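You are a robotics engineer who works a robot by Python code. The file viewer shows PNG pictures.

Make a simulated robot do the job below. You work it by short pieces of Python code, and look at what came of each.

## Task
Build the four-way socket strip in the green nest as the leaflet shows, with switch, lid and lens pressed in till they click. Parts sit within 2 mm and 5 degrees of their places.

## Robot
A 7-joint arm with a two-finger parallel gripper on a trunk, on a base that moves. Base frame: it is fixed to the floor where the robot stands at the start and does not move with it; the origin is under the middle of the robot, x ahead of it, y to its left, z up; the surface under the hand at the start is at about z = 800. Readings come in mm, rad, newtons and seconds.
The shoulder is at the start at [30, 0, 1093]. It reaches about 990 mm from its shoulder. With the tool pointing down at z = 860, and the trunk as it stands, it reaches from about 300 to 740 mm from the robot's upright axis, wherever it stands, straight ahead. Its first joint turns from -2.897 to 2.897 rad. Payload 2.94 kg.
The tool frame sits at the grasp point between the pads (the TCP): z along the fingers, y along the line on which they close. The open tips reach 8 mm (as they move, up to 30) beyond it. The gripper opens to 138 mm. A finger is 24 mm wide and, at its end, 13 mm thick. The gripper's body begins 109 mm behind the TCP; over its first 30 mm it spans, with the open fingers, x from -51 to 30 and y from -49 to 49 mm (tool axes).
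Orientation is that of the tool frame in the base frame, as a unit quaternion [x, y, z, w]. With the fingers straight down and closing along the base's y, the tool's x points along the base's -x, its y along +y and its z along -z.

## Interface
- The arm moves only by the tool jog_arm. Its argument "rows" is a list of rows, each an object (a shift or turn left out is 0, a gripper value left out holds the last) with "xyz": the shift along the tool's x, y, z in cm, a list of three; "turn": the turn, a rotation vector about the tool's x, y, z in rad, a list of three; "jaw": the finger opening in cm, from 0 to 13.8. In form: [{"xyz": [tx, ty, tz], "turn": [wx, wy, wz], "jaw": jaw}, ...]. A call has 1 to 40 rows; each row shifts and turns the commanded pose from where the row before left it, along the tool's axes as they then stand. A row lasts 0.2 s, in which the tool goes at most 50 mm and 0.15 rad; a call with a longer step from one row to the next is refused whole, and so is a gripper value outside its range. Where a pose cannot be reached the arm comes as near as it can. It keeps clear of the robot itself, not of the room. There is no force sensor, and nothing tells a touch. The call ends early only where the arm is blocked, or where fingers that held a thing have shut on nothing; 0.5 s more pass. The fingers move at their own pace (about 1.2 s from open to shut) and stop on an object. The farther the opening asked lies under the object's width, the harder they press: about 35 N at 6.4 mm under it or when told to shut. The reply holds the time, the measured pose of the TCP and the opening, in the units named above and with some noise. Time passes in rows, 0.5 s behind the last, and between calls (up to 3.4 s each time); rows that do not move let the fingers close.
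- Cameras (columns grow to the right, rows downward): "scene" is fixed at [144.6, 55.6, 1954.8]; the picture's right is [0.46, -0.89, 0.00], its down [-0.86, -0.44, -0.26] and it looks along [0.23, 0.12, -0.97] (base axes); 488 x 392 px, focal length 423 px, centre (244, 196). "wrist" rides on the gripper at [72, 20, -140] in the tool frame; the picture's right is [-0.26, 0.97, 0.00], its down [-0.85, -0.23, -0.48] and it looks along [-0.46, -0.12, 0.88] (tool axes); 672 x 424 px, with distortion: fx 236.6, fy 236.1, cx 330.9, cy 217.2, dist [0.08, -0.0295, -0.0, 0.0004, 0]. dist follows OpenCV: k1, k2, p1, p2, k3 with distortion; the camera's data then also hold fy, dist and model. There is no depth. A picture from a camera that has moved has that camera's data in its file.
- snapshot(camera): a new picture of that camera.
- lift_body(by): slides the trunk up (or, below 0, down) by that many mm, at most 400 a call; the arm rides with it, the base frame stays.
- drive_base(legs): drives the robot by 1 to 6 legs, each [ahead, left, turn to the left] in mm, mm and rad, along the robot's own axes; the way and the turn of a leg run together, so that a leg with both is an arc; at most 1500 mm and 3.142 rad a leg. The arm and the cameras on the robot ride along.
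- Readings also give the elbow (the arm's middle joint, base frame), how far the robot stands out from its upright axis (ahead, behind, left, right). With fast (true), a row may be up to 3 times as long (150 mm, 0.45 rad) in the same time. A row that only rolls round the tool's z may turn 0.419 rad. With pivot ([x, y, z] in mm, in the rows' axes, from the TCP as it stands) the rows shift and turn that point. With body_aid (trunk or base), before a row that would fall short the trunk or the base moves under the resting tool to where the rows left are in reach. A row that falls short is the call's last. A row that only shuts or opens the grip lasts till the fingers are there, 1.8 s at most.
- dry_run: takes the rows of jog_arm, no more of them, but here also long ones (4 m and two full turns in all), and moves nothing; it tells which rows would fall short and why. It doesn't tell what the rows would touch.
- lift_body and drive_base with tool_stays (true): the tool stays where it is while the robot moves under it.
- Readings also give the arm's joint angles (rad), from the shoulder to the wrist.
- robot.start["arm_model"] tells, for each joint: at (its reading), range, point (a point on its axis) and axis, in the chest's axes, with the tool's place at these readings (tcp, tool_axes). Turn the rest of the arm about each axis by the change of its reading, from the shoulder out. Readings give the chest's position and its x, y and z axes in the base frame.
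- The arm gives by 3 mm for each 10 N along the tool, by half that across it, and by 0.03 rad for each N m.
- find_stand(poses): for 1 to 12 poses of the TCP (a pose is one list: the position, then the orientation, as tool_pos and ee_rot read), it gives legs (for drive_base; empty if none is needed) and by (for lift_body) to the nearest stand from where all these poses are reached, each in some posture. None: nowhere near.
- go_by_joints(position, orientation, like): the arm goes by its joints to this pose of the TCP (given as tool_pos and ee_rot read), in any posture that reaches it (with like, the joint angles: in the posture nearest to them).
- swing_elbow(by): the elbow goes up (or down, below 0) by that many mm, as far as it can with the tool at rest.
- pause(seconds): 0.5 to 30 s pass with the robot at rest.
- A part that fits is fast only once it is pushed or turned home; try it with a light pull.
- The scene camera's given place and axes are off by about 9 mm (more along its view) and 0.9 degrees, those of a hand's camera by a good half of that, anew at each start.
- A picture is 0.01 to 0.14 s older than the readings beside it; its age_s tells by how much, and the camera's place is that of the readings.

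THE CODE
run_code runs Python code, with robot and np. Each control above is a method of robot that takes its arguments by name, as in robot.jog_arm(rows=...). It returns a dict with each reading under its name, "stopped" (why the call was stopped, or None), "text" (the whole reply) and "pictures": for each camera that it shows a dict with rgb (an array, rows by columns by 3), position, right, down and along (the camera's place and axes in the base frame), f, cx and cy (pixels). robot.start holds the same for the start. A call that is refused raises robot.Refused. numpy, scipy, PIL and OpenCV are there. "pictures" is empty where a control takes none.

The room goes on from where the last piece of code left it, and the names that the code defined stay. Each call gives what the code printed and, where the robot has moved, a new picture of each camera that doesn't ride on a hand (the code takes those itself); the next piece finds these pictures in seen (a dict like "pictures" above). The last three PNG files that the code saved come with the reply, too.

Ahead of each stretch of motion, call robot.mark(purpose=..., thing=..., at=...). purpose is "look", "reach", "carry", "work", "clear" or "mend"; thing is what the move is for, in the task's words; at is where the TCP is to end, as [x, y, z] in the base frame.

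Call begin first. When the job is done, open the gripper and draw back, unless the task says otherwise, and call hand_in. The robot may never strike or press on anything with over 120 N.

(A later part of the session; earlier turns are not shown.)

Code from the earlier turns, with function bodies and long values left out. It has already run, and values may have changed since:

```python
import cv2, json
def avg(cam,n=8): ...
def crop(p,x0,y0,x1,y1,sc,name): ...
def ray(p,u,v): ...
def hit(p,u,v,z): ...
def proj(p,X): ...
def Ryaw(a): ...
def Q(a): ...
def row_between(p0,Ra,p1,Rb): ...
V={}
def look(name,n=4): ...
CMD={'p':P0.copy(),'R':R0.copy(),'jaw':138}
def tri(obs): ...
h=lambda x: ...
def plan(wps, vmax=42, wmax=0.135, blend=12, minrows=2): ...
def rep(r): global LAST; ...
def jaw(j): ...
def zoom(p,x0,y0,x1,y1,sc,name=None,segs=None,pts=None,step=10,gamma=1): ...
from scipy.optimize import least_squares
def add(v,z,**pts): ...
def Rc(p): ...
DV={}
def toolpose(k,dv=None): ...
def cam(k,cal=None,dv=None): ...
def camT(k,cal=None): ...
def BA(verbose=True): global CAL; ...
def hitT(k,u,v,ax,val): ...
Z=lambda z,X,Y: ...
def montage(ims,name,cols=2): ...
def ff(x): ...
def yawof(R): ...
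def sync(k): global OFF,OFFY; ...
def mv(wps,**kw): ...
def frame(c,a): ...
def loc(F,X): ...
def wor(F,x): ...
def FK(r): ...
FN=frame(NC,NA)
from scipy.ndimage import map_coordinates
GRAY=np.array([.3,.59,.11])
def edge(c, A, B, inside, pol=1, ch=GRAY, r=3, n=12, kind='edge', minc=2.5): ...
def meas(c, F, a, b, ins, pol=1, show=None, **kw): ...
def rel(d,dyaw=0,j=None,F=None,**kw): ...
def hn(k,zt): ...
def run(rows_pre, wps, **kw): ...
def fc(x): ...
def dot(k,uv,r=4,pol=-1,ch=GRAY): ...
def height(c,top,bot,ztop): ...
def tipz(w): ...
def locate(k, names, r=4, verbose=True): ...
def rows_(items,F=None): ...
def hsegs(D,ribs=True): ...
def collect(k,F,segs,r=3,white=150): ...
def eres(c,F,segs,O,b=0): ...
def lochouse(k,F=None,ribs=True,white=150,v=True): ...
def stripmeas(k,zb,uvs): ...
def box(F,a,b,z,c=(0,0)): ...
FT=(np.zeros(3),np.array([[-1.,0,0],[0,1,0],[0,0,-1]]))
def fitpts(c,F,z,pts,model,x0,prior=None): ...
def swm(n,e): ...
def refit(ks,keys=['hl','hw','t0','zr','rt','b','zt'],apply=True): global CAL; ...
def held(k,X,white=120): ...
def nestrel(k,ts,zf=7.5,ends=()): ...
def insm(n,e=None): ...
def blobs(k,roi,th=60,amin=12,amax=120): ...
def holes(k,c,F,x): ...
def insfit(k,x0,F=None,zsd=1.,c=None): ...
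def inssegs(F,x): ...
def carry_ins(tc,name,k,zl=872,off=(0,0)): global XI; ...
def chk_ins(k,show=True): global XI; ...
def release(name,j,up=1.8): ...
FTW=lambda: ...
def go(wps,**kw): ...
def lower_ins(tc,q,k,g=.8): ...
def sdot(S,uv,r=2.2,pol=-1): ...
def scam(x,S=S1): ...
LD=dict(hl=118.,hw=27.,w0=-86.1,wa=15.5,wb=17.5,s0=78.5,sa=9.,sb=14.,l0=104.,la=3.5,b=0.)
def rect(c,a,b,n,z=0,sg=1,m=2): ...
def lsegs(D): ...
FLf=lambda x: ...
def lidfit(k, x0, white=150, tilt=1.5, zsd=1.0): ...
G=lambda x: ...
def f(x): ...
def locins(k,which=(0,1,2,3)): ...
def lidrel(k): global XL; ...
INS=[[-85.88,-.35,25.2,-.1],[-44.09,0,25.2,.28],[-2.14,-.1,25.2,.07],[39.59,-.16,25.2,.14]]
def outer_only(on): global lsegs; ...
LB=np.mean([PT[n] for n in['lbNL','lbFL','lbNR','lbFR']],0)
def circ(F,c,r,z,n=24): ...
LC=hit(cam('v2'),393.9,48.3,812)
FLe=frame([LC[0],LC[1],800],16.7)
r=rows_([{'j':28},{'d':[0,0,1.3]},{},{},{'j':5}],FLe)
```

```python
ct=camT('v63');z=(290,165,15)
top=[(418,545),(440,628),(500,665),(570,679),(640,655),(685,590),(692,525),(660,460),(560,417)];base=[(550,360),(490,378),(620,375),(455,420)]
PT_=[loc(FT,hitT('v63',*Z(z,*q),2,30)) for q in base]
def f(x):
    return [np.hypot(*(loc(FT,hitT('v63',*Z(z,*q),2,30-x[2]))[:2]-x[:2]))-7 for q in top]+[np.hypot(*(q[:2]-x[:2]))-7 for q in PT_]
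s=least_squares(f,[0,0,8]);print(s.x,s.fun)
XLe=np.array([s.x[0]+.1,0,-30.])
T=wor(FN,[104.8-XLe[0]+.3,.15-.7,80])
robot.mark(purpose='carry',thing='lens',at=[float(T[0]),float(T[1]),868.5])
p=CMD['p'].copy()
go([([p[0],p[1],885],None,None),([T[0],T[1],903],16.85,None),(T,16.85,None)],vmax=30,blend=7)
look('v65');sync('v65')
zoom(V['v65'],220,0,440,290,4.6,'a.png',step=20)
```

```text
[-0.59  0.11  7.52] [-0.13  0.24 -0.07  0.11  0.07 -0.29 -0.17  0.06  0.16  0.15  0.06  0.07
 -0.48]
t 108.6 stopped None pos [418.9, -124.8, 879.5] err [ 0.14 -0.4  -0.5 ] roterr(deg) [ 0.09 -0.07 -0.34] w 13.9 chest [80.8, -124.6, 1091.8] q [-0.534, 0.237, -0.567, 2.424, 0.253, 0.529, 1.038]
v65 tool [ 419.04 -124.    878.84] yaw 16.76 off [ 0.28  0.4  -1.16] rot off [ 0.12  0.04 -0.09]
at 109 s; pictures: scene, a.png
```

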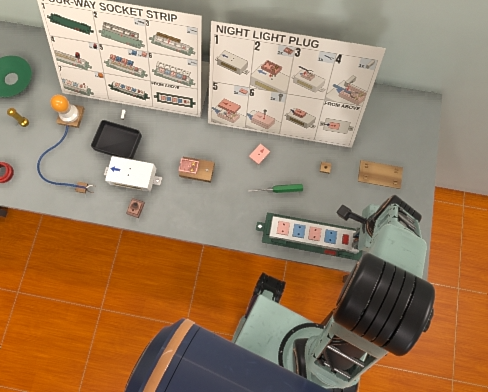

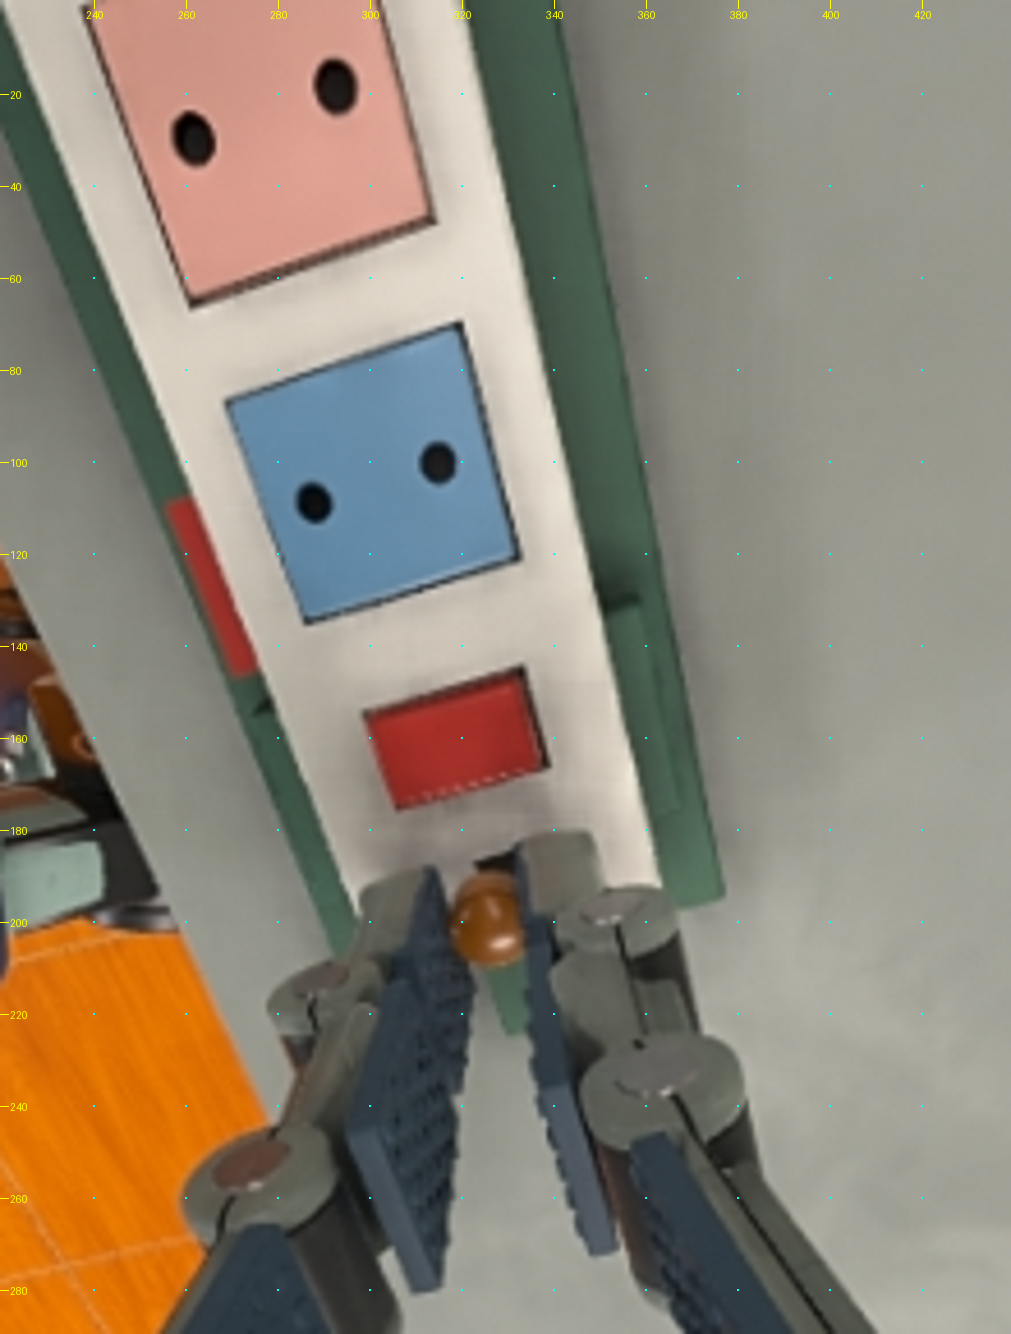

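```python
INS=[list(insfit('v60',x,FN,.2)) for x in INS]
def lensrel(k,hole=True):
    DV.setdefault(k,np.zeros(6));locins(k,(2,3));c=cam(k);pt,Rt=toolpose(k)
    print('lens base',loc(FN,pt+Rt@wor(FT,XLe)))
    for t0,t1 in[(5,25),(50,65),(78,98)]:
        a=meas(c,FN,[t0,-27,38.6],[t1,-27,38.6],[0,1,0]);b=meas(c,FN,[t0,27,38.6],[t1,27,38.6],[0,-1,0]);print('  lid t',t0,'mid %.2f w %.2f'%((a+b)/2,b-a))
    print('  switch window left',meas(c,FN,[71,-8,38.6],[71,8,38.6],[-1,0,0],r=2),'expected',LD['s0']-LD['sa'])
    if hole:print('  hole left',meas(c,FN,[100.8,-2,38.6],[100.8,1.5,38.6],[-1,0,0],n=4),'expected',LD['l0']-LD['la'],'near',meas(c,FN,[101.8,-4,38.6],[102.2,-4,38.6],[0,-1,0],n=2),'expected',-LD['la'])
lensrel('v65')
montage([zoom(V['v64'],305,175,345,215,16,gamma=.7),zoom(V['v65'],305,175,345,215,16,gamma=.7)],'a.png')
```

```text
v60 insert [-85.91  -0.29  25.11   0.26]
v60 insert [-44.02  -0.13  25.16   0.17]
v60 insert [-2.2  -0.04 25.18  0.44]
v60 insert [39.61 -0.16 25.2   0.24]
v65 res [-0.06  0.13  0.15 -0.09 -0.14 -0.03  0.03  0.  ] dv [-1.04 -0.51  0.34 -0.    0.03 -0.74] tool [105.48  -1.31  79.18] off [-0.11 -0.76 -0.82]
lens base [104.92  -1.31  49.18]
  lid t 5 mid -0.11 w 53.64
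  lid t 50 mid 0.19 w 53.63
  lid t 78 mid 0.32 w 53.67
  switch window left 70.03654848493017 expected 70.6107737211075
  hole left 99.61859641056787 expected 100.34742777762607 near -3.106072169857736 expected -3.9252171859875484
at 109 s; pictures: a.png
```

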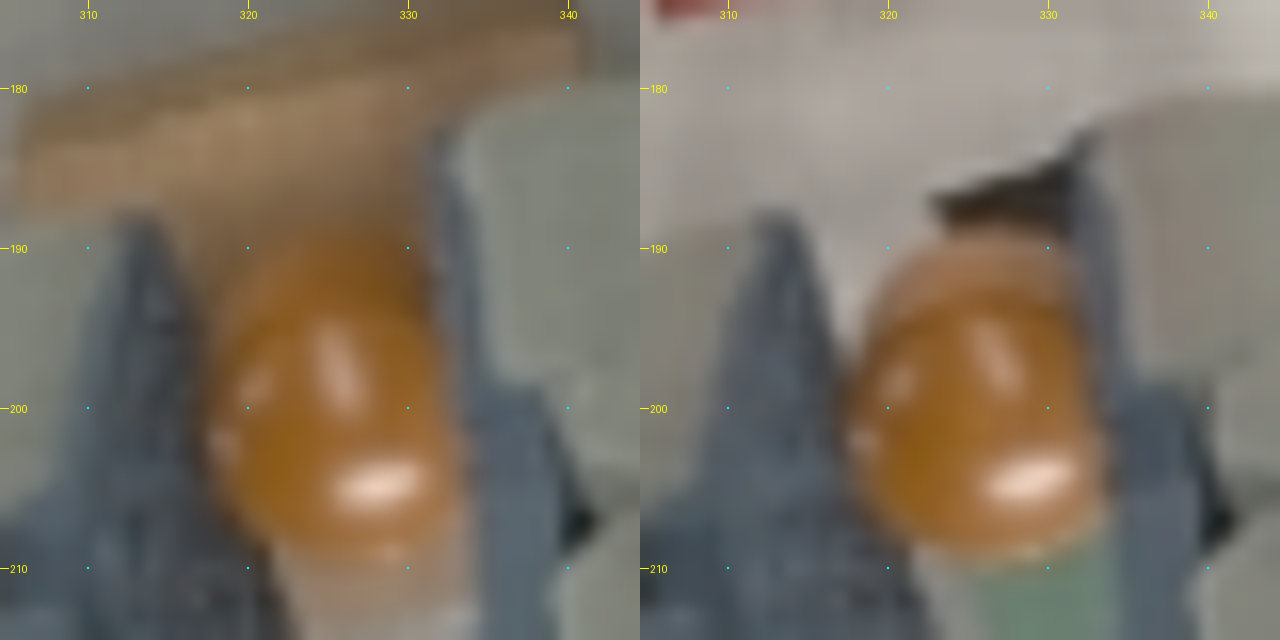

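```python
rows_([{'d':[-.7,1.0,-.8]},{'d':[-.5,.6,-.8]}])
look('v66');lensrel('v66')
zoom(V['v66'],305,175,345,215,16,'a.png',gamma=.7)
```

```text
t 109.2 stopped None pos [421.3, -122.8, 878.1] err [ 1.35 -0.01 -0.3 ] roterr(deg) [ 0.16  0.02 -0.34] w 13.9 chest [80.8, -124.5, 1091.8] q [-0.534, 0.244, -0.564, 2.421, 0.26, 0.529, 1.04]
v66 res [-0.    0.1   0.04 -0.07 -0.12 -0.03  0.05 -0.  ] dv [-1.33 -0.1   0.07 -0.02  0.02  0.53] tool [104.13   0.35  78.5 ] off [-0.26 -0.7   0.1 ]
lens base [103.64   0.32  48.5 ]
  lid t 5 mid -0.11 w 53.64
  lid t 50 mid 0.15 w 53.70
  lid t 78 mid 0.28 w 53.74
  switch window left 70.13916783652763 expected 70.6107737211075
  hole left 99.44353428119203 expected 100.34742777762607 near -6.328240120482194 expected -3.9252171859875484
at 109 s; pictures: scene, a.png
```

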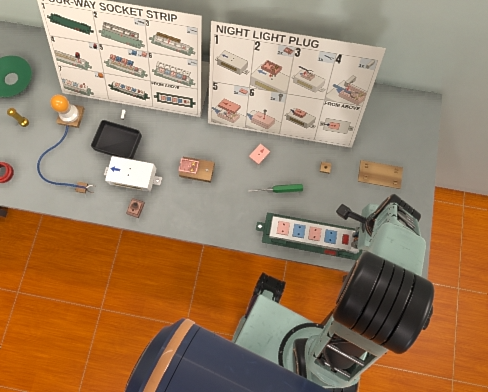

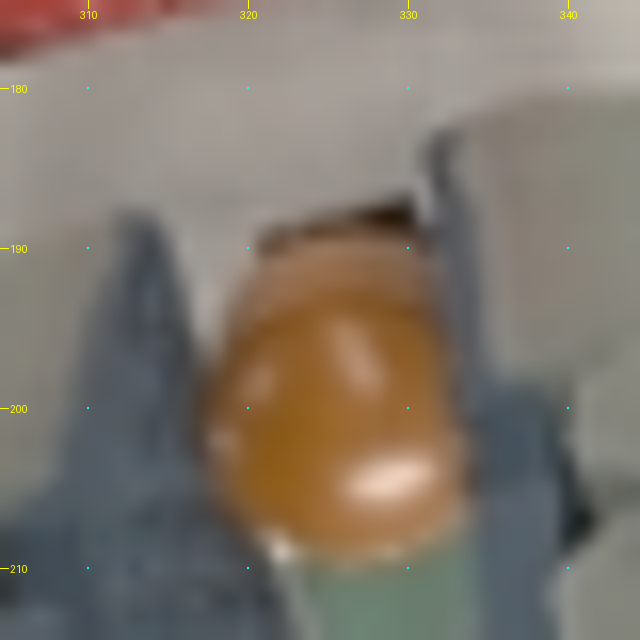

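```python
rows_([{'d':[0,0,-1.5]},{'d':[0,0,-2.5]},{'d':[0,0,-2.7]},{'d':[0,0,-2]}])
look('v67');lensrel('v67',False)
zoom(V['v67'],305,175,345,215,16,'a.png',gamma=.7)
```

```text
t 110.3 stopped None pos [420.5, -123.6, 869.4] err [ 0.55 -0.81 -0.3 ] roterr(deg) [ 0.16  0.02 -0.34] w 13.9 chest [80.6, -124.7, 1091.8] q [-0.515, 0.271, -0.543, 2.423, 0.291, 0.503, 1.011]
v67 res [ 0.04  0.07  0.03 -0.09 -0.11  0.    0.01  0.02] dv [-2.59  0.24  0.42  0.02  0.03 -0.19] tool [103.7    0.88  69.98] off [-0.69 -0.17  0.28]
lens base [103.19   0.88  39.98]
  lid t 5 mid -0.08 w 53.59
  lid t 50 mid 0.21 w 53.71
  lid t 78 mid 0.42 w 53.74
  switch window left 70.09994155620592 expected 70.6107737211075
at 110 s; pictures: scene, a.png
```

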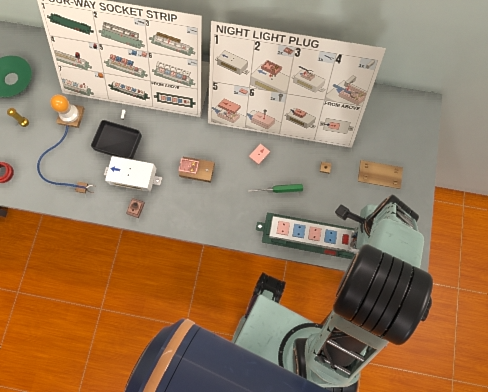

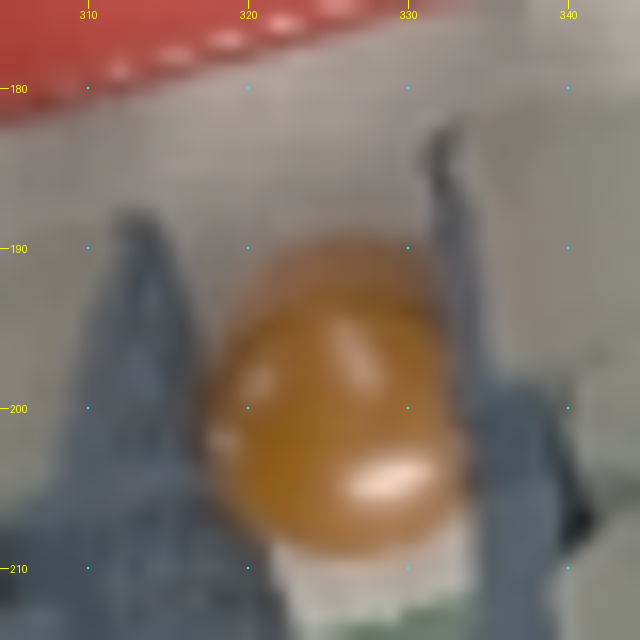

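```python
robot.mark(purpose='work',thing='lens',at=[float(CMD['p'][0]),float(CMD['p'][1]),868.5])
rows_([{'d':[.2,-.3,-1.3]},{'d':[0,0,-2.3]},{'d':[0,0,-2.3]},{'d':[0,0,-1.8]}])
look('v68');lensrel('v68',False);nestrel('v68',[(5,30),(66,72)])
zoom(V['v68'],305,175,345,215,16,'a.png',gamma=.7)
```

```text
t 111.1 stopped None pos [420.2, -123.2, 869.3] err [ 0.48 -0.13  7.3 ] roterr(deg) [ 0.09 -0.07 -0.02] w 13.9 chest [80.1, -124.9, 1094.6] q [-0.506, 0.276, -0.538, 2.423, 0.302, 0.499, 0.998]
v68 res [ 0.02  0.11  0.06 -0.13 -0.14 -0.01  0.04  0.03] dv [-0.09  0.28  0.65  0.05 -0.   -1.15] tool [104.02   0.45  69.34] off [-0.57 -0.3   7.34]
lens base [103.5    0.52  39.34]
  lid t 5 mid -0.06 w 53.63
  lid t 50 mid 0.21 w 53.71
  lid t 78 mid 0.45 w 53.81
  switch window left 70.10541840444017 expected 70.6107737211075
v68 nest t 5 mid -0.75 w 83.18 (-42.34 40.85)
v68 nest t 66 mid -0.74 w 83.08 (-42.28 40.80)
at 111 s; pictures: scene, a.png
```

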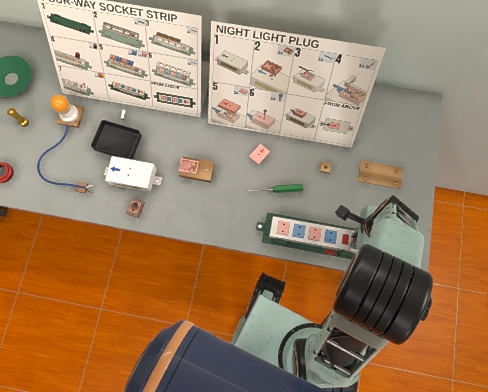

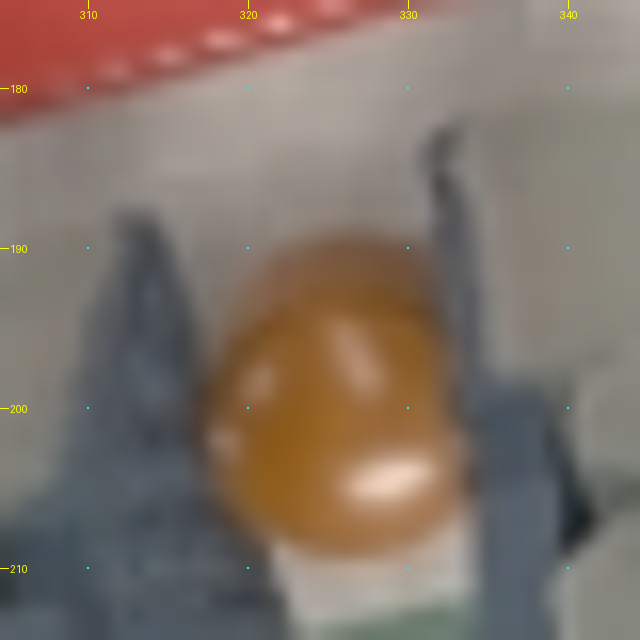

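```python
rows_([{'d':[0,0,-2.3]},{'d':[0,0,-2.2]}])
look('v69');lensrel('v69',False)
zoom(V['v69'],305,175,345,215,16,'a.png',gamma=.7)
```

```text
t 111.7 stopped None pos [419.9, -122.8, 867.2] err [0.18 0.27 9.7 ] roterr(deg) [ 0.09 -0.07 -0.02] w 14.1 chest [78.8, -125.9, 1094.2] q [-0.503, 0.281, -0.534, 2.421, 0.305, 0.499, 0.993]
v69 res [ 0.05  0.1   0.05 -0.1  -0.2  -0.02  0.04  0.03] dv [-2.57 -0.73  0.37 -0.02  0.01 -0.92] tool [104.12   0.41  68.31] off [-0.47 -0.34 10.81]
lens base [103.54   0.49  38.31]
  lid t 5 mid -0.05 w 53.54
  lid t 50 mid 0.25 w 53.64
  lid t 78 mid 0.47 w 53.70
  switch window left 70.10797572654621 expected 70.6107737211075
at 112 s; pictures: scene, a.png
```

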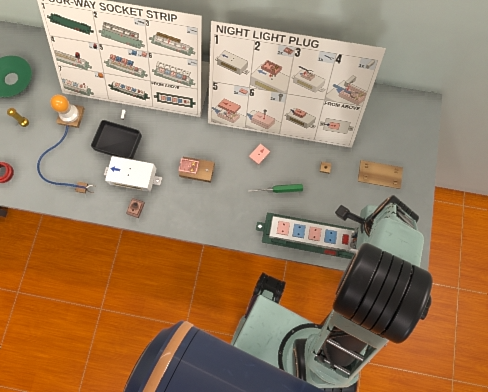

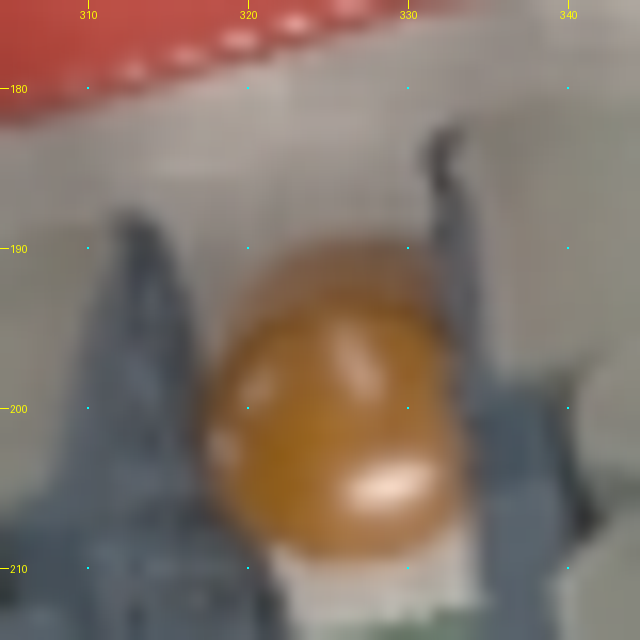

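```python
rows_([{'d':[0,0,4.8]},{'d':[0,0,5]},{'d':[0,0,2.8]},{'d':[0,0,1.7]}])
look('v70');PRI=np.array([1.5,1.5,4.,10,10,4]);lensrel('v70',False);PRI=np.array([1.5,1.5,1.,1.2,1.2,4]);nestrel('v70',[(5,30),(66,72)])
montage([zoom(V['v69'],255,100,385,235,6,gamma=.8),zoom(V['v70'],255,100,385,235,6,gamma=.8)],'a.png')
```

```text
t 112.8 stopped None pos [421.1, -122.6, 873.1] err [1.38 0.47 1.3 ] roterr(deg) [ 0.07  0.09 -0.02] w 14.1 chest [80.6, -126.1, 1094.0] q [-0.518, 0.262, -0.548, 2.424, 0.281, 0.51, 1.018]
v70 res [-0.01  0.12  0.06 -0.07 -0.13 -0.04  0.06  0.  ] dv [-0.37 -0.83 -0.51 -3.45 -0.72 -0.14] tool [104.5    0.61  72.03] off [-0.09 -0.14  0.23]
lens base [104.05   0.63  42.03]
  lid t 5 mid -0.07 w 53.62
  lid t 50 mid 0.19 w 53.68
  lid t 78 mid 0.35 w 53.74
  switch window left 70.16675659266943 expected 70.6107737211075
v70 nest t 5 mid -0.70 w 83.13 (-42.27 40.86)
v70 nest t 66 mid -0.66 w 83.08 (-42.20 40.88)
at 113 s; pictures: scene, a.png
```

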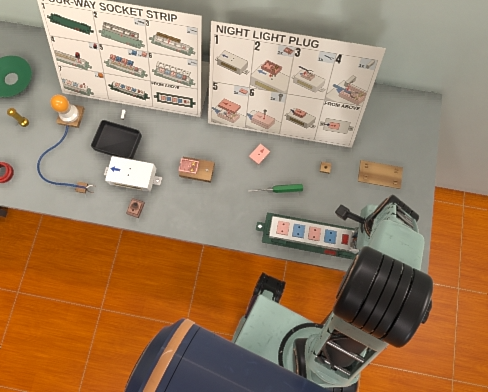

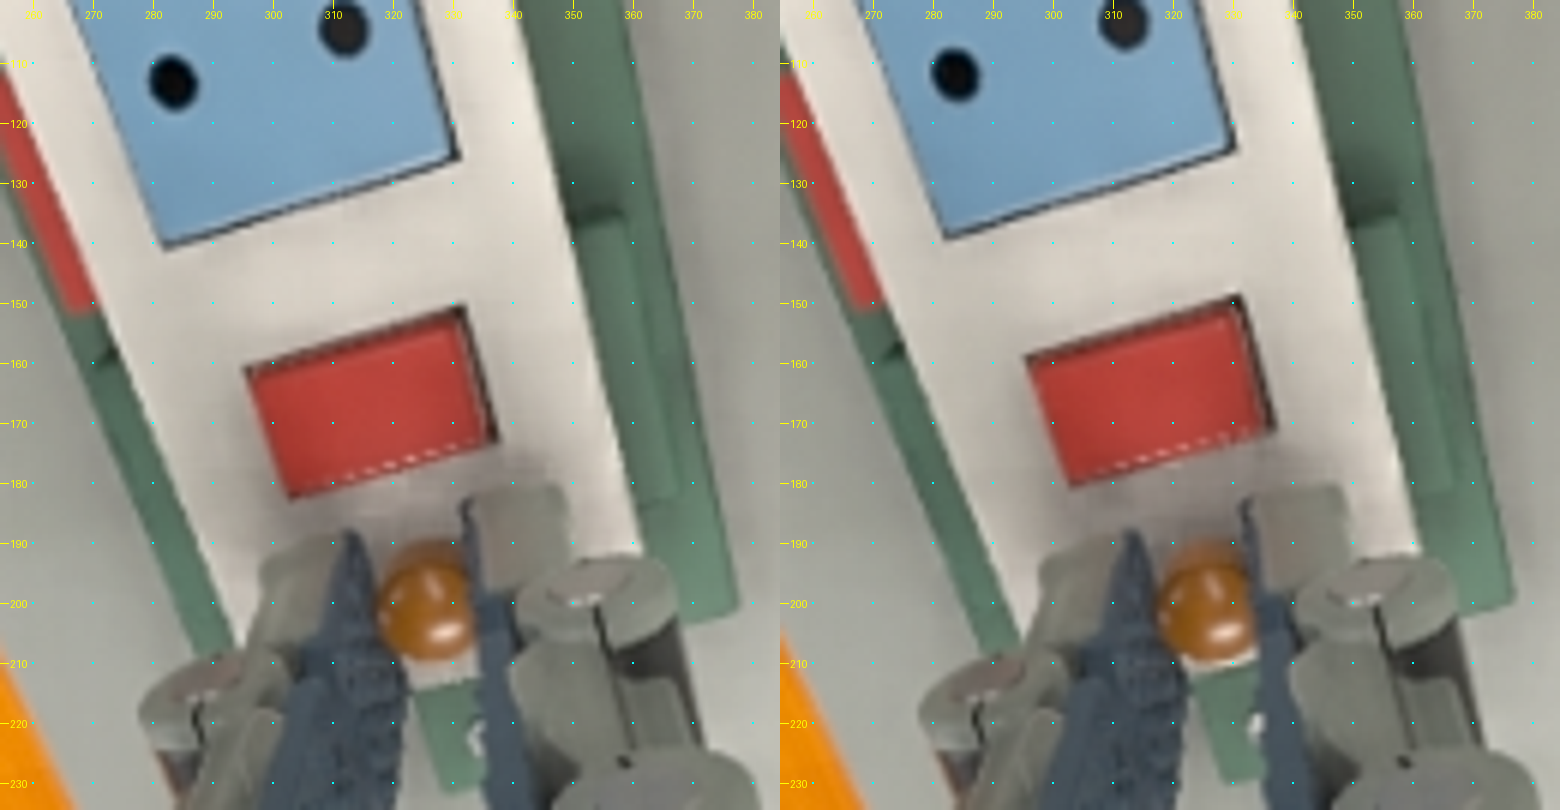

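```python
def shift(k0,k1,c=(326,200),r=9.5,ch=np.array([1.,.3,-.8])):
    a=cv2.GaussianBlur(V[k0]['rgb'].astype(float)@ch,(0,0),.7);b=cv2.GaussianBlur(V[k1]['rgb'].astype(float)@ch,(0,0),.7)
    X,Y=np.meshgrid(np.arange(-6,6.1,.5),np.arange(-13,13.1,.5));X=X.ravel()+c[0];Y=Y.ravel()+c[1];A=map_coordinates(a,[Y,X],order=3)
    s=least_squares(lambda x:map_coordinates(b,[Y+x[1],X+x[0]],order=3)*x[2]+x[3]-A,[0,0,1,0],loss='soft_l1',f_scale=3);return s.x[:2]
for k in['v64','v65','v66','v67','v68','v69','v70']:
    print(k,'lens shift px',shift('v67',k),'glint',dot(k,(328.5,205),4,1),'cap R',shift('v67',k,(364,232),ch=GRAY),'tool',loc(FN,toolpose(k)[0]) if k!='v64' else '', V[k]['last']['chest position'])
lochouse('v26',white=120);lochouse('v27',white=120)
S2=avg('scene',8);zoom(S2,310,152,342,184,20,'a.png')
u,v=np.round(proj(cam('v65'),LB)[0]).astype(int);print(u,v)
```

```text
v64 lens shift px [-0.1  -0.29] glint [328.32 204.84] cap R [-0.   -0.07] tool  [80.8, -124.6, 1091.7]
v65 lens shift px [-0.22 -0.97] glint [328.97 204.53] cap R [0.01 0.03] tool [105.48  -1.31  79.18] [80.8, -124.6, 1091.8]
v66 lens shift px [-0.26 -0.93] glint [328.96 204.52] cap R [-0.01 -0.03] tool [104.13   0.35  78.5 ] [80.8, -124.5, 1091.8]
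v67 lens shift px [0. 0.] glint [328.93 204.52] cap R [0. 0.] tool [103.7    0.88  69.98] [80.6, -124.7, 1091.8]
v68 lens shift px [-0.04 -0.02] glint [328.93 204.51] cap R [-0.02  0.01] tool [104.02   0.45  69.34] [80.1, -124.9, 1094.6]
v69 lens shift px [0.13 0.49] glint [328.86 204.87] cap R [ 0.07 -0.03] tool [104.12   0.41  68.31] [78.8, -125.9, 1094.2]
v70 lens shift px [-0.06 -0.16] glint [328.89 204.9 ] cap R [ 0.06 -0.01] tool [104.5    0.61  72.03] [80.6, -126.1, 1094.0]
v26 n 93 med 0.09 dv [-1.17  0.37 -0.46 -0.57 -0.33  0.1 ] tool(t,n,z) [79.32 -0.08 65.32] rot [ 0.24  0.07 -0.04] off [-0.91  0.38  2.82]
v27 n 92 med 0.09 dv [-1.98 -0.34  0.14 -0.93 -0.29 -0.53] tool(t,n,z) [79.29 -0.11 64.  ] rot [ 0.29  0.05 -0.04] off [-0.94  0.35  9.  ]
597 -53
at 113 s; pictures: a.png
```

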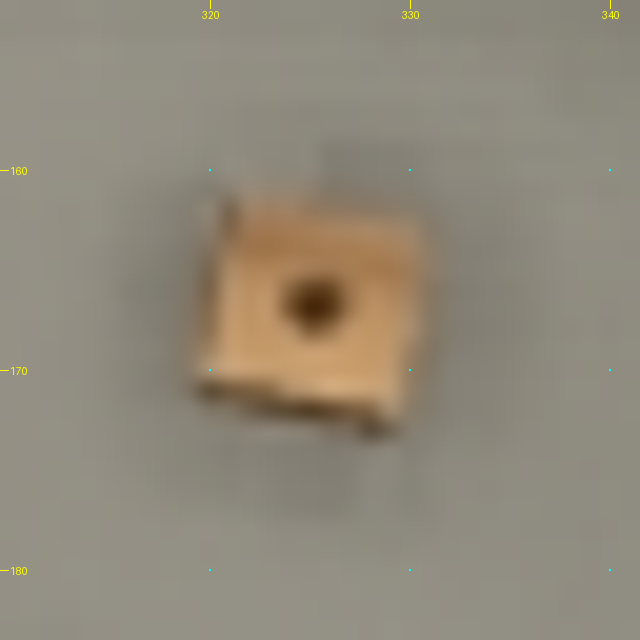

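```python
XLe=np.array([XLe[0],0,-29.25])
robot.mark(purpose='mend',thing='lens',at=[float(CMD['p'][0]),float(CMD['p'][1]),869.])
rows_([{'d':[0,0,4]},{'d':[0,0,9]},{'d':[0,0,5]},{},{'d':[-.2,-.2,-4]},{'d':[-.1,-.1,-6]},{'d':[0,0,-3]}])
look('v71');lensrel('v71')
zoom(V['v71'],305,175,345,215,16,'a.png',gamma=.7)
```

```text
t 114.6 stopped None pos [420.2, -122.9, 876.5] err [ 0.85 -0.03 -0.3 ] roterr(deg) [-0.09  0.07 -0.18] w 14.1 chest [80.7, -126.0, 1094.1] q [-0.529, 0.248, -0.557, 2.423, 0.264, 0.524, 1.035]
v71 res [-0.01  0.12  0.08 -0.11 -0.15 -0.03  0.05  0.04] dv [-1.02 -1.53  0.6   0.01  0.03 -0.4 ] tool [104.88   0.39  76.46] off [ 0.58 -0.06 -0.34]
lens base [104.36   0.36  47.21]
  lid t 5 mid -0.13 w 53.62
  lid t 50 mid 0.18 w 53.64
  lid t 78 mid 0.37 w 53.63
  switch window left 70.11099436183041 expected 70.6107737211075
  hole left 99.45884886394114 expected 100.34742777762607 near -3.8790429171795155 expected -3.9252171859875484
at 115 s; pictures: scene, a.png
```

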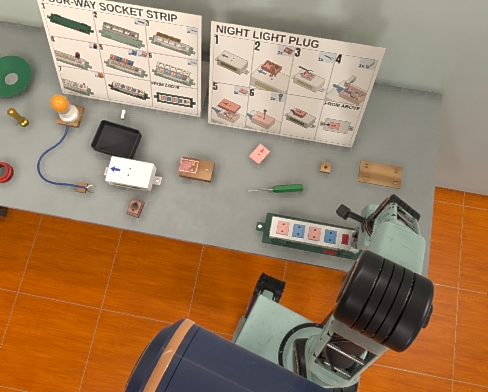

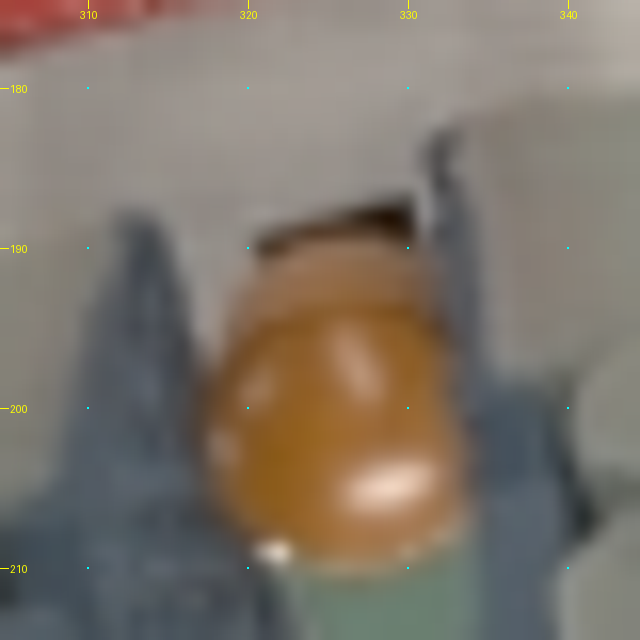

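```python
rows_([{'d':[0,-.1,-1.7]},{'d':[0,-.1,-3]},{'d':[0,0,-2.2]}])
look('v72');lensrel('v72',False)
q=loc(FN,toolpose('v72')[0])
if q[2]<71.3:
    rows_([{'j':22}]);look('v73');lensrel('v73',False)
    print(dot('v72',(328.5,205),4,1),dot('v73',(328.5,205),4,1))
    montage([zoom(V['v72'],305,178,345,218,16,gamma=.7),zoom(V['v73'],305,178,345,218,16,gamma=.7)],'a.png')
```

```text
t 115.4 stopped None pos [420.0, -122.7, 869.2] err [ 0.85  0.23 -0.7 ] roterr(deg) [-0.07 -0.09 -0.18] w 14.1 chest [80.6, -126.1, 1094.2] q [-0.511, 0.271, -0.539, 2.426, 0.291, 0.499, 1.011]
v72 res [ 0.03  0.09  0.02 -0.12 -0.14  0.02  0.08  0.03] dv [-0.67 -0.53  1.    0.08  0.02  0.23] tool [104.34   0.48  69.28] off [ 0.04  0.23 -0.62]
lens base [103.79   0.47  40.03]
  lid t 5 mid -0.06 w 53.51
  lid t 50 mid 0.08 w 53.58
  lid t 78 mid 0.27 w 53.60
  switch window left 70.03468489600937 expected 70.6107737211075
t 115.9 stopped None pos [420.4, -125.2, 870.1] err [ 1.25 -2.27  0.2 ] roterr(deg) [ 0.07  0.09 -0.18] w 21.4 chest [80.6, -126.1, 1094.1] q [-0.508, 0.271, -0.539, 2.426, 0.293, 0.499, 1.007]
v73 res [-0.04  0.19  0.03 -0.12 -0.06 -0.05  0.08 -0.02] dv [ 0.63  0.32  0.03  0.02 -0.03  2.59] tool [104.81   1.02  69.29] off [ 0.51  0.77 -0.61]
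lens base [104.3    1.03  40.04]
  lid t 5 mid 0.07 w 53.53
  lid t 50 mid 0.28 w 53.70
  lid t 78 mid 0.40 w 53.71
  switch window left 70.10295343931364 expected 70.6107737211075
[328.89 204.89] [327.89 203.7 ]
at 116 s; pictures: scene, a.png
```

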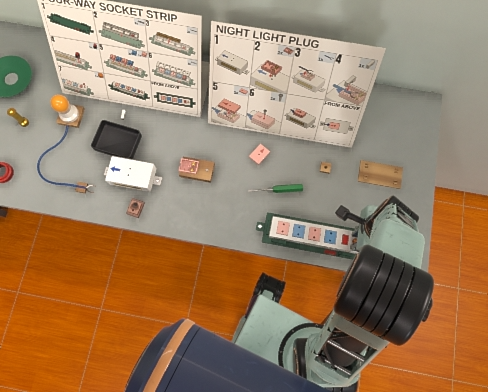

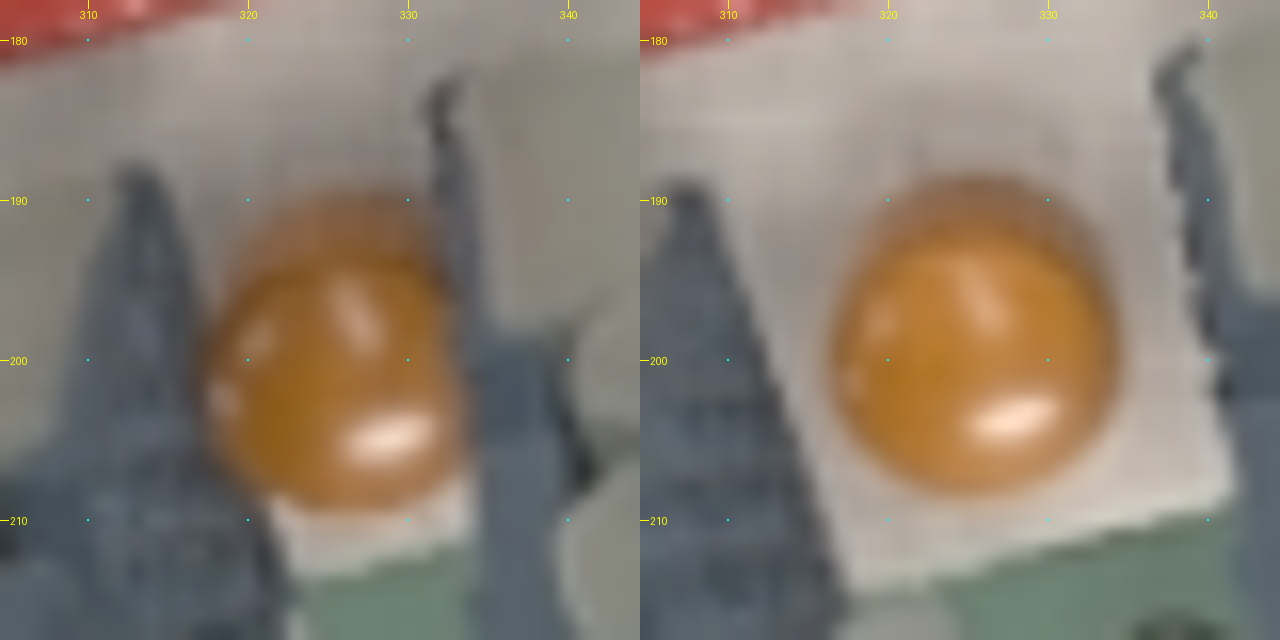

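```python
robot.mark(purpose='work',thing='lens',at=[float(CMD['p'][0]),float(CMD['p'][1]),873.])
rows_([{'d':[0,0,4]},{'d':[-.4,-.3,6.5]},{'d':[-.3,-.2,3]},{'j':0},{'d':[0,0,-3]},{'d':[0,0,-3.5]},{'d':[0,0,-2.3]},{'d':[0,0,-1.4]}])
look('v74');lensrel('v74',False)
zoom(V['v74'],295,168,355,228,12,'a.png',gamma=.7)
```

```text
t 118.5 stopped None pos [419.0, -123.0, 875.7] err [ 0.53 -0.6   2.5 ] roterr(deg) [ 0.07  0.09 -0.18] w 0.0 chest [80.3, -125.5, 1093.6] q [-0.524, 0.25, -0.553, 2.424, 0.267, 0.518, 1.03]
v74 res [-0.04  0.17  0.06 -0.07 -0.13 -0.05  0.1  -0.04] dv [ 0.16 -0.84 -0.22 -0.06 -0.02  1.53] tool [104.22  -0.35  75.87] off [ 0.63 -0.1   2.67]
lens base [103.68  -0.35  46.62]
  lid t 5 mid 0.01 w 53.57
  lid t 50 mid 0.24 w 53.59
  lid t 78 mid 0.45 w 53.62
  switch window left 70.07300275100584 expected 70.6107737211075
at 119 s; pictures: scene, a.png
```

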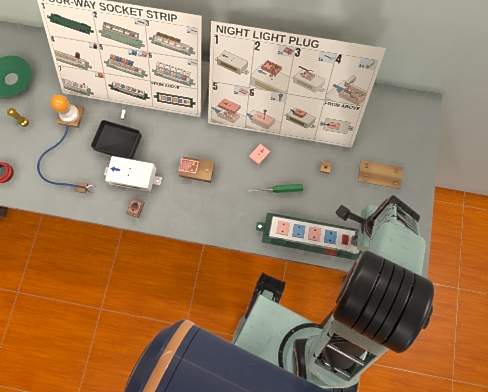

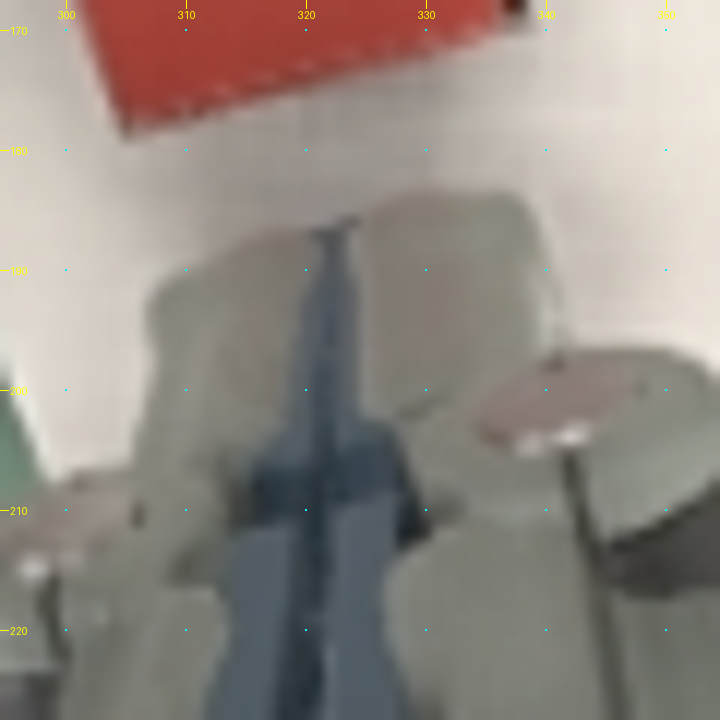

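```python
rows_([{'d':[0,.3,-2.5]},{'d':[0,0,-3]},{'d':[0,0,-3]},{'d':[0,0,-2.7]},{}])
look('v75');lensrel('v75',False)
zoom(V['v75'],295,168,355,228,12,'a.png',gamma=.7)
```

```text
t 119.6 stopped None pos [418.6, -122.2, 875.0] err [-0.16  0.11 13.  ] roterr(deg) [ 0.28 -0.2  -0.18] w 0.0 chest [79.2, -125.9, 1093.8] q [-0.515, 0.257, -0.546, 2.423, 0.279, 0.515, 1.018]
v75 res [-0.07  0.17  0.04 -0.12 -0.14 -0.01  0.16 -0.03] dv [-0.04 -0.54  0.69  0.07  0.02  2.84] tool [104.33  -0.27  75.22] off [ 0.74 -0.32 13.22]
lens base [103.71  -0.17  45.97]
  lid t 5 mid 0.04 w 53.57
  lid t 50 mid 0.27 w 53.59
  lid t 78 mid 0.51 w 53.57
  switch window left 70.01098983150092 expected 70.6107737211075
at 120 s; pictures: scene, a.png
```

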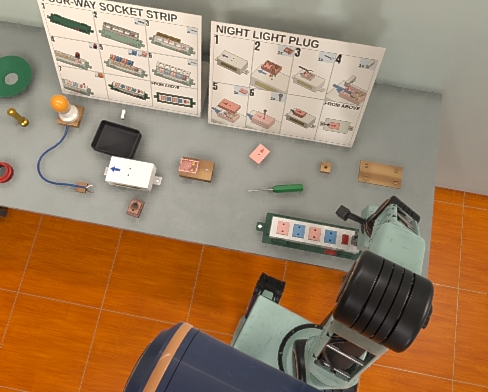

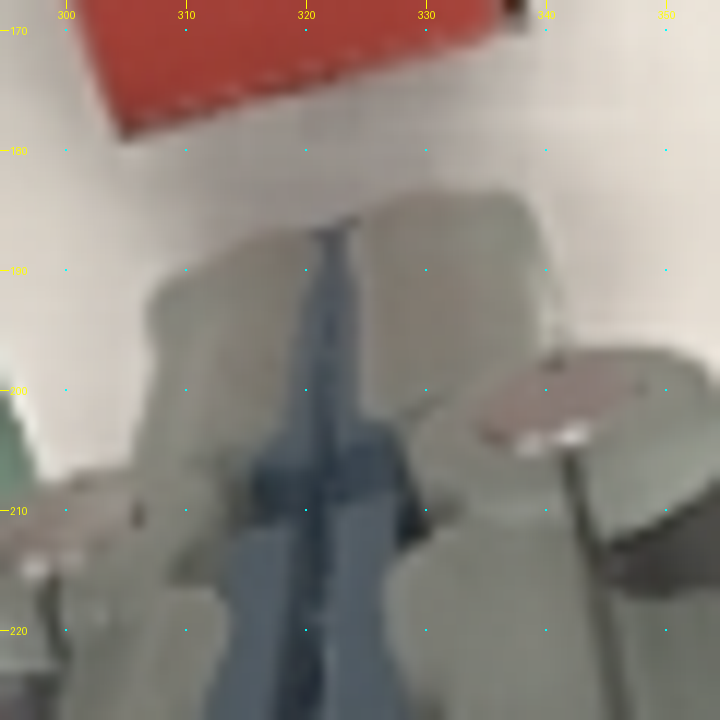

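```python
rows_([{'d':[0,0,3.7]},{'d':[0,0,4.3]},{'d':[0,0,3]}])
look('v76');lensrel('v76',False)
# finer: picture-to-picture height change from many lid points
def dz(k0,k1):
    c0=cam(k0);T_,N_=np.meshgrid(np.arange(-8,86,.7),np.arange(-29,29,.7));z_=np.where((abs(N_)<16)&((abs(T_-40)<14)|(abs(T_+2)<14)),41.3,38.6);X=wor(FN,np.c_[T_.ravel(),N_.ravel(),z_.ravel()])
    hp=lambda k:(lambda g:cv2.GaussianBlur(g,(0,0),1)-cv2.GaussianBlur(g,(0,0),5))(np.log(V[k]['rgb'].astype(float)@GRAY+20))
    a,b=hp(k0),hp(k1);sm=lambda im,c:map_coordinates(im,proj(c,X)[:,::-1].T,order=1,mode='nearest');A=sm(a,c0)
    s=least_squares(lambda d:np.r_[(sm(b,cam(k1,None,d))-A)/.1,d[3:]/2],DV[k1],diff_step=None,x_scale=1);return loc(FN,toolpose(k1,s.x)[0])
for k in['v67','v68','v69','v72','v74','v75','v76']:print(k,dz('v74',k))
```

```text
t 120.4 stopped None pos [419.6, -122.9, 875.4] err [ 0.84 -0.59  2.4 ] roterr(deg) [-0.09  0.07 -0.18] w 0.0 chest [80.6, -125.1, 1093.6] q [-0.529, 0.248, -0.555, 2.424, 0.26, 0.52, 1.04]
v76 res [-0.02  0.19  0.04 -0.11 -0.09 -0.11  0.06  0.03] dv [-0.73 -0.56 -0.26 -0.05 -0.02  1.74] tool [104.12  -0.29  75.88] off [ 0.53 -0.34  2.88]
lens base [103.66  -0.26  46.62]
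  lid t 5 mid -0.01 w 53.60
  lid t 50 mid 0.25 w 53.63
  lid t 78 mid 0.47 w 53.64
  switch window left 70.14391383822834 expected 70.6107737211075
v67 [103.9    0.63  69.32]
v68 [104.18   0.19  68.65]
v69 [104.22   0.2   67.87]
v72 [104.47   0.41  68.93]
v74 [104.22  -0.35  75.87]
v75 [104.35  -0.4   75.28]
v76 [104.18  -0.4   75.63]
at 120 s; pictures: scene
```

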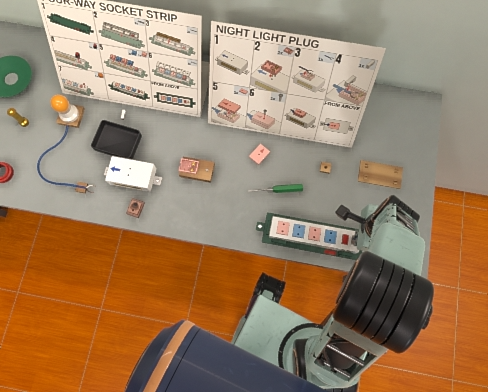

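```python
rows_([{'d':[0,0,3.5]},{'d':[0,0,3.5]},{'j':22},{'d':[0,.2,-3.5]},{'d':[0,0,-4]},{'d':[0,0,-2]}])
look('v77');lensrel('v77',False)
def lenspos(k):
    c=cam(k);g=dot(k,proj(c,wor(FN,[106.3,0.6,48]))[0],4,1);g=dot(k,g,4,1)
    print(k,'glint',g,loc(FN,hit(c,*g,848)),'far edge',meas(c,FN,[110.8,-1.5,46.5],[110.8,1.5,46.5],[-1,0,0],-1,n=5),'lid end',meas(c,FN,[117.6,-7,38.6],[117.6,3,38.6],[-1,0,0],1,n=8))
for k in['v68','v69','v72','v73','v77']:lenspos(k)
montage([zoom(V['v73'],305,178,345,218,16,gamma=.7),zoom(V['v77'],305,178,345,218,16,gamma=.7)],'a.png')
```

```text
t 122.3 stopped None pos [419.0, -122.5, 869.1] err [ 0.05 -0.24 -1.4 ] roterr(deg) [-0.09  0.07 -0.18] w 21.9 chest [80.8, -125.4, 1093.4] q [-0.515, 0.265, -0.539, 2.428, 0.284, 0.501, 1.019]
v77 res [-0.02  0.16  0.05 -0.11 -0.11 -0.04  0.06 -0.  ] dv [-1.01 -1.23  0.12 -0.02 -0.    1.63] tool [103.49  -0.06  70.23] off [-0.1  -0.31 -0.27]
lens base [102.99  -0.12  40.98]
  lid t 5 mid 0.02 w 53.56
  lid t 50 mid 0.26 w 53.67
  lid t 78 mid 0.42 w 53.89
  switch window left 70.02722837548691 expected 70.6107737211075
v68 glint [328.93 204.51] [105.93   1.69  48.  ] far edge 110.21152381040125 lid end 117.33051106503939
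v69 glint [328.86 204.87] [105.78   1.66  48.  ] far edge 110.13034137361588 lid end 117.3320645374663
v72 glint [328.89 204.89] [106.48   1.55  48.  ] far edge 110.79999999997732 lid end 117.19776705177334
v73 glint [327.89 203.7 ] [105.85   1.67  48.  ] far edge 110.12998111253219 lid end 117.33196592452337
v77 glint [329.79 204.28] [105.79   1.64  48.  ] far edge 110.03809802778841 lid end 117.37426485939969
at 122 s; pictures: scene, a.png
```

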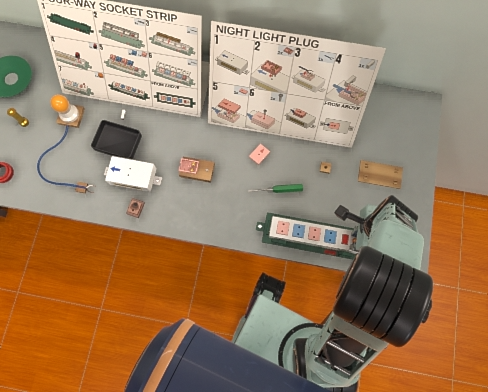

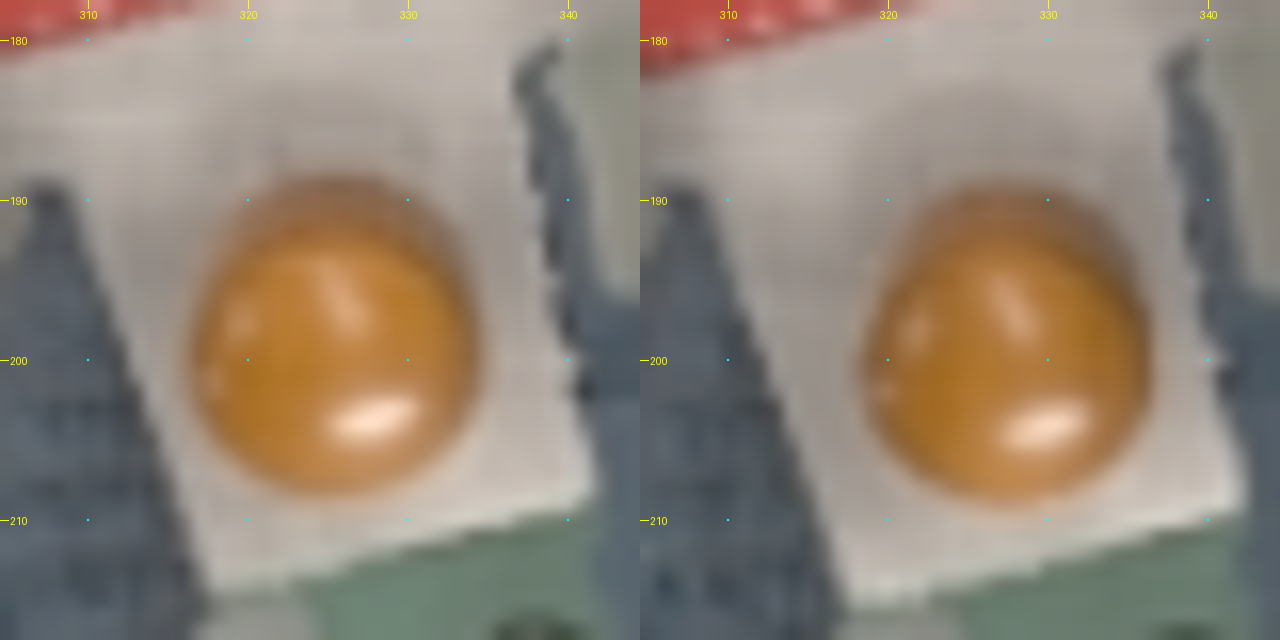

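```python
rows_([{'d':[.3,.3,-2]},{'d':[0,0,-1.8]}])
look('v78');lensrel('v78',False);print(dz('v68','v78'),dz('v68','v73'),dz('v68','v69'));lenspos('v78')
ct=camT('v52')
for t0 in(-60,-30,30):
    a=meas(ct,FT,[t0,-27,-24.8],[t0+15,-27,-24.8],[0,1,0]);b=meas(ct,FT,[t0,27,-24.8],[t0+15,27,-24.8],[0,-1,0]);print('lid raw width on table',b-a)
print(shift('v63','v64',(322,176),ch=GRAY),shift('v62','v63',(322,176),ch=GRAY),shift('v61','v62',(322,176),ch=GRAY))
```

```text
t 123.0 stopped None pos [419.2, -122.5, 868.9] err [-0.13 -0.04  2.2 ] roterr(deg) [ 0.07  0.09 -0.18] w 21.9 chest [80.2, -123.6, 1093.0] q [-0.506, 0.272, -0.534, 2.426, 0.293, 0.501, 1.009]
v78 res [ 0.01  0.09  0.05 -0.07 -0.1  -0.02  0.01  0.01] dv [-1.22 -1.18  0.04 -0.04 -0.   -0.18] tool [103.86   0.2   68.9 ] off [-0.03 -0.35  2.2 ]
lens base [103.28   0.21  39.65]
  lid t 5 mid 0.07 w 53.53
  lid t 50 mid 0.31 w 53.63
  lid t 78 mid 0.49 w 53.74
  switch window left 70.03249697556873 expected 70.6107737211075
[103.76   0.31  69.42] [104.7    1.29  69.67] [104.06   0.46  68.58]
v78 glint [329.36 204.64] [105.71   1.73  48.  ] far edge 109.96053258738462 lid end 117.06308391133253
lid raw width on table 53.37404274296234
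lid raw width on table 53.53076637877519
lid raw width on table 53.33350991582818
[-0.52  0.12] [-0.16  0.03] [0.22 0.83]
at 123 s; pictures: scene
```

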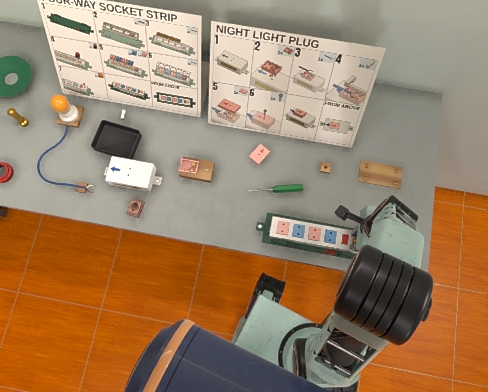

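```python
rows_([{'d':[0,.3,3.6]},{'j':13.5}])
look('v79');lensrel('v79',False);lenspos('v79');nestrel('v79',[(5,30),(66,72)])
rows_([{'d':[0,0,.8]},{'d':[0,0,1]},{'d':[0,0,.9]}])
look('v80');PRI=np.array([1.5,1.5,4.,10,10,4]);lensrel('v80',False);PRI=np.array([1.5,1.5,1.,1.2,1.2,4]);lenspos('v80');nestrel('v80',[(5,30),(66,72)]);print(dz('v79','v80'))
montage([zoom(V['v79'],285,140,385,235,7.5,gamma=.8),zoom(V['v80'],285,140,385,235,7.5,gamma=.8)],'a.png')
```

```text
t 123.6 stopped None pos [419.3, -122.6, 869.0] err [-0.31 -0.23 -1.3 ] roterr(deg) [ 0.07  0.09 -0.18] w 14.0 chest [81.2, -126.2, 1092.6] q [-0.51, 0.269, -0.536, 2.426, 0.29, 0.503, 1.014]
v79 res [ 0.    0.14  0.03 -0.1  -0.12 -0.02  0.07 -0.01] dv [-0.88 -1.03  0.14 -0.02 -0.01  1.4 ] tool [103.97   0.59  69.12] off [ 0.08 -0.26 -1.18]
lens base [103.38   0.57  39.87]
  lid t 5 mid -0.00 w 53.61
  lid t 50 mid 0.30 w 53.60
  lid t 78 mid 0.50 w 53.73
  switch window left 70.06765104548552 expected 70.6107737211075
v79 glint [328.9  204.65] [105.82   1.75  48.  ] far edge 110.04467667474212 lid end 117.376080056456
v79 nest t 5 mid -0.42 w 83.07 (-41.95 41.12)
v79 nest t 66 mid -0.32 w 82.87 (-41.76 41.11)
t 124.5 stopped None pos [420.0, -123.1, 872.5] err [ 0.39 -0.73 -0.5 ] roterr(deg) [ 0.07  0.09 -0.18] w 13.4 chest [81.2, -126.1, 1092.7] q [-0.513, 0.262, -0.543, 2.424, 0.279, 0.51, 1.019]
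v80 res [-0.02  0.09  0.03 -0.04 -0.1  -0.05  0.07 -0.01] dv [-1.56  0.57 -0.77 -0.69  1.29  1.25] tool [104.23   0.59  71.89] off [ 0.34 -0.26 -1.11]
lens base [103.72   0.49  42.65]
  lid t 5 mid -0.02 w 53.59
  lid t 50 mid 0.21 w 53.71
  lid t 78 mid 0.41 w 53.77
  switch window left 70.09547502289048 expected 70.6107737211075
v80 glint [328.87 202.8 ] [105.92   1.7   48.  ] far edge 110.29068557417958 lid end 117.28391628356806
v80 nest t 5 mid -0.51 w 83.10 (-42.07 41.04)
v80 nest t 66 mid -0.45 w 82.97 (-41.94 41.03)
[104.26   0.62  71.72]
at 124 s; pictures: scene, a.png
```

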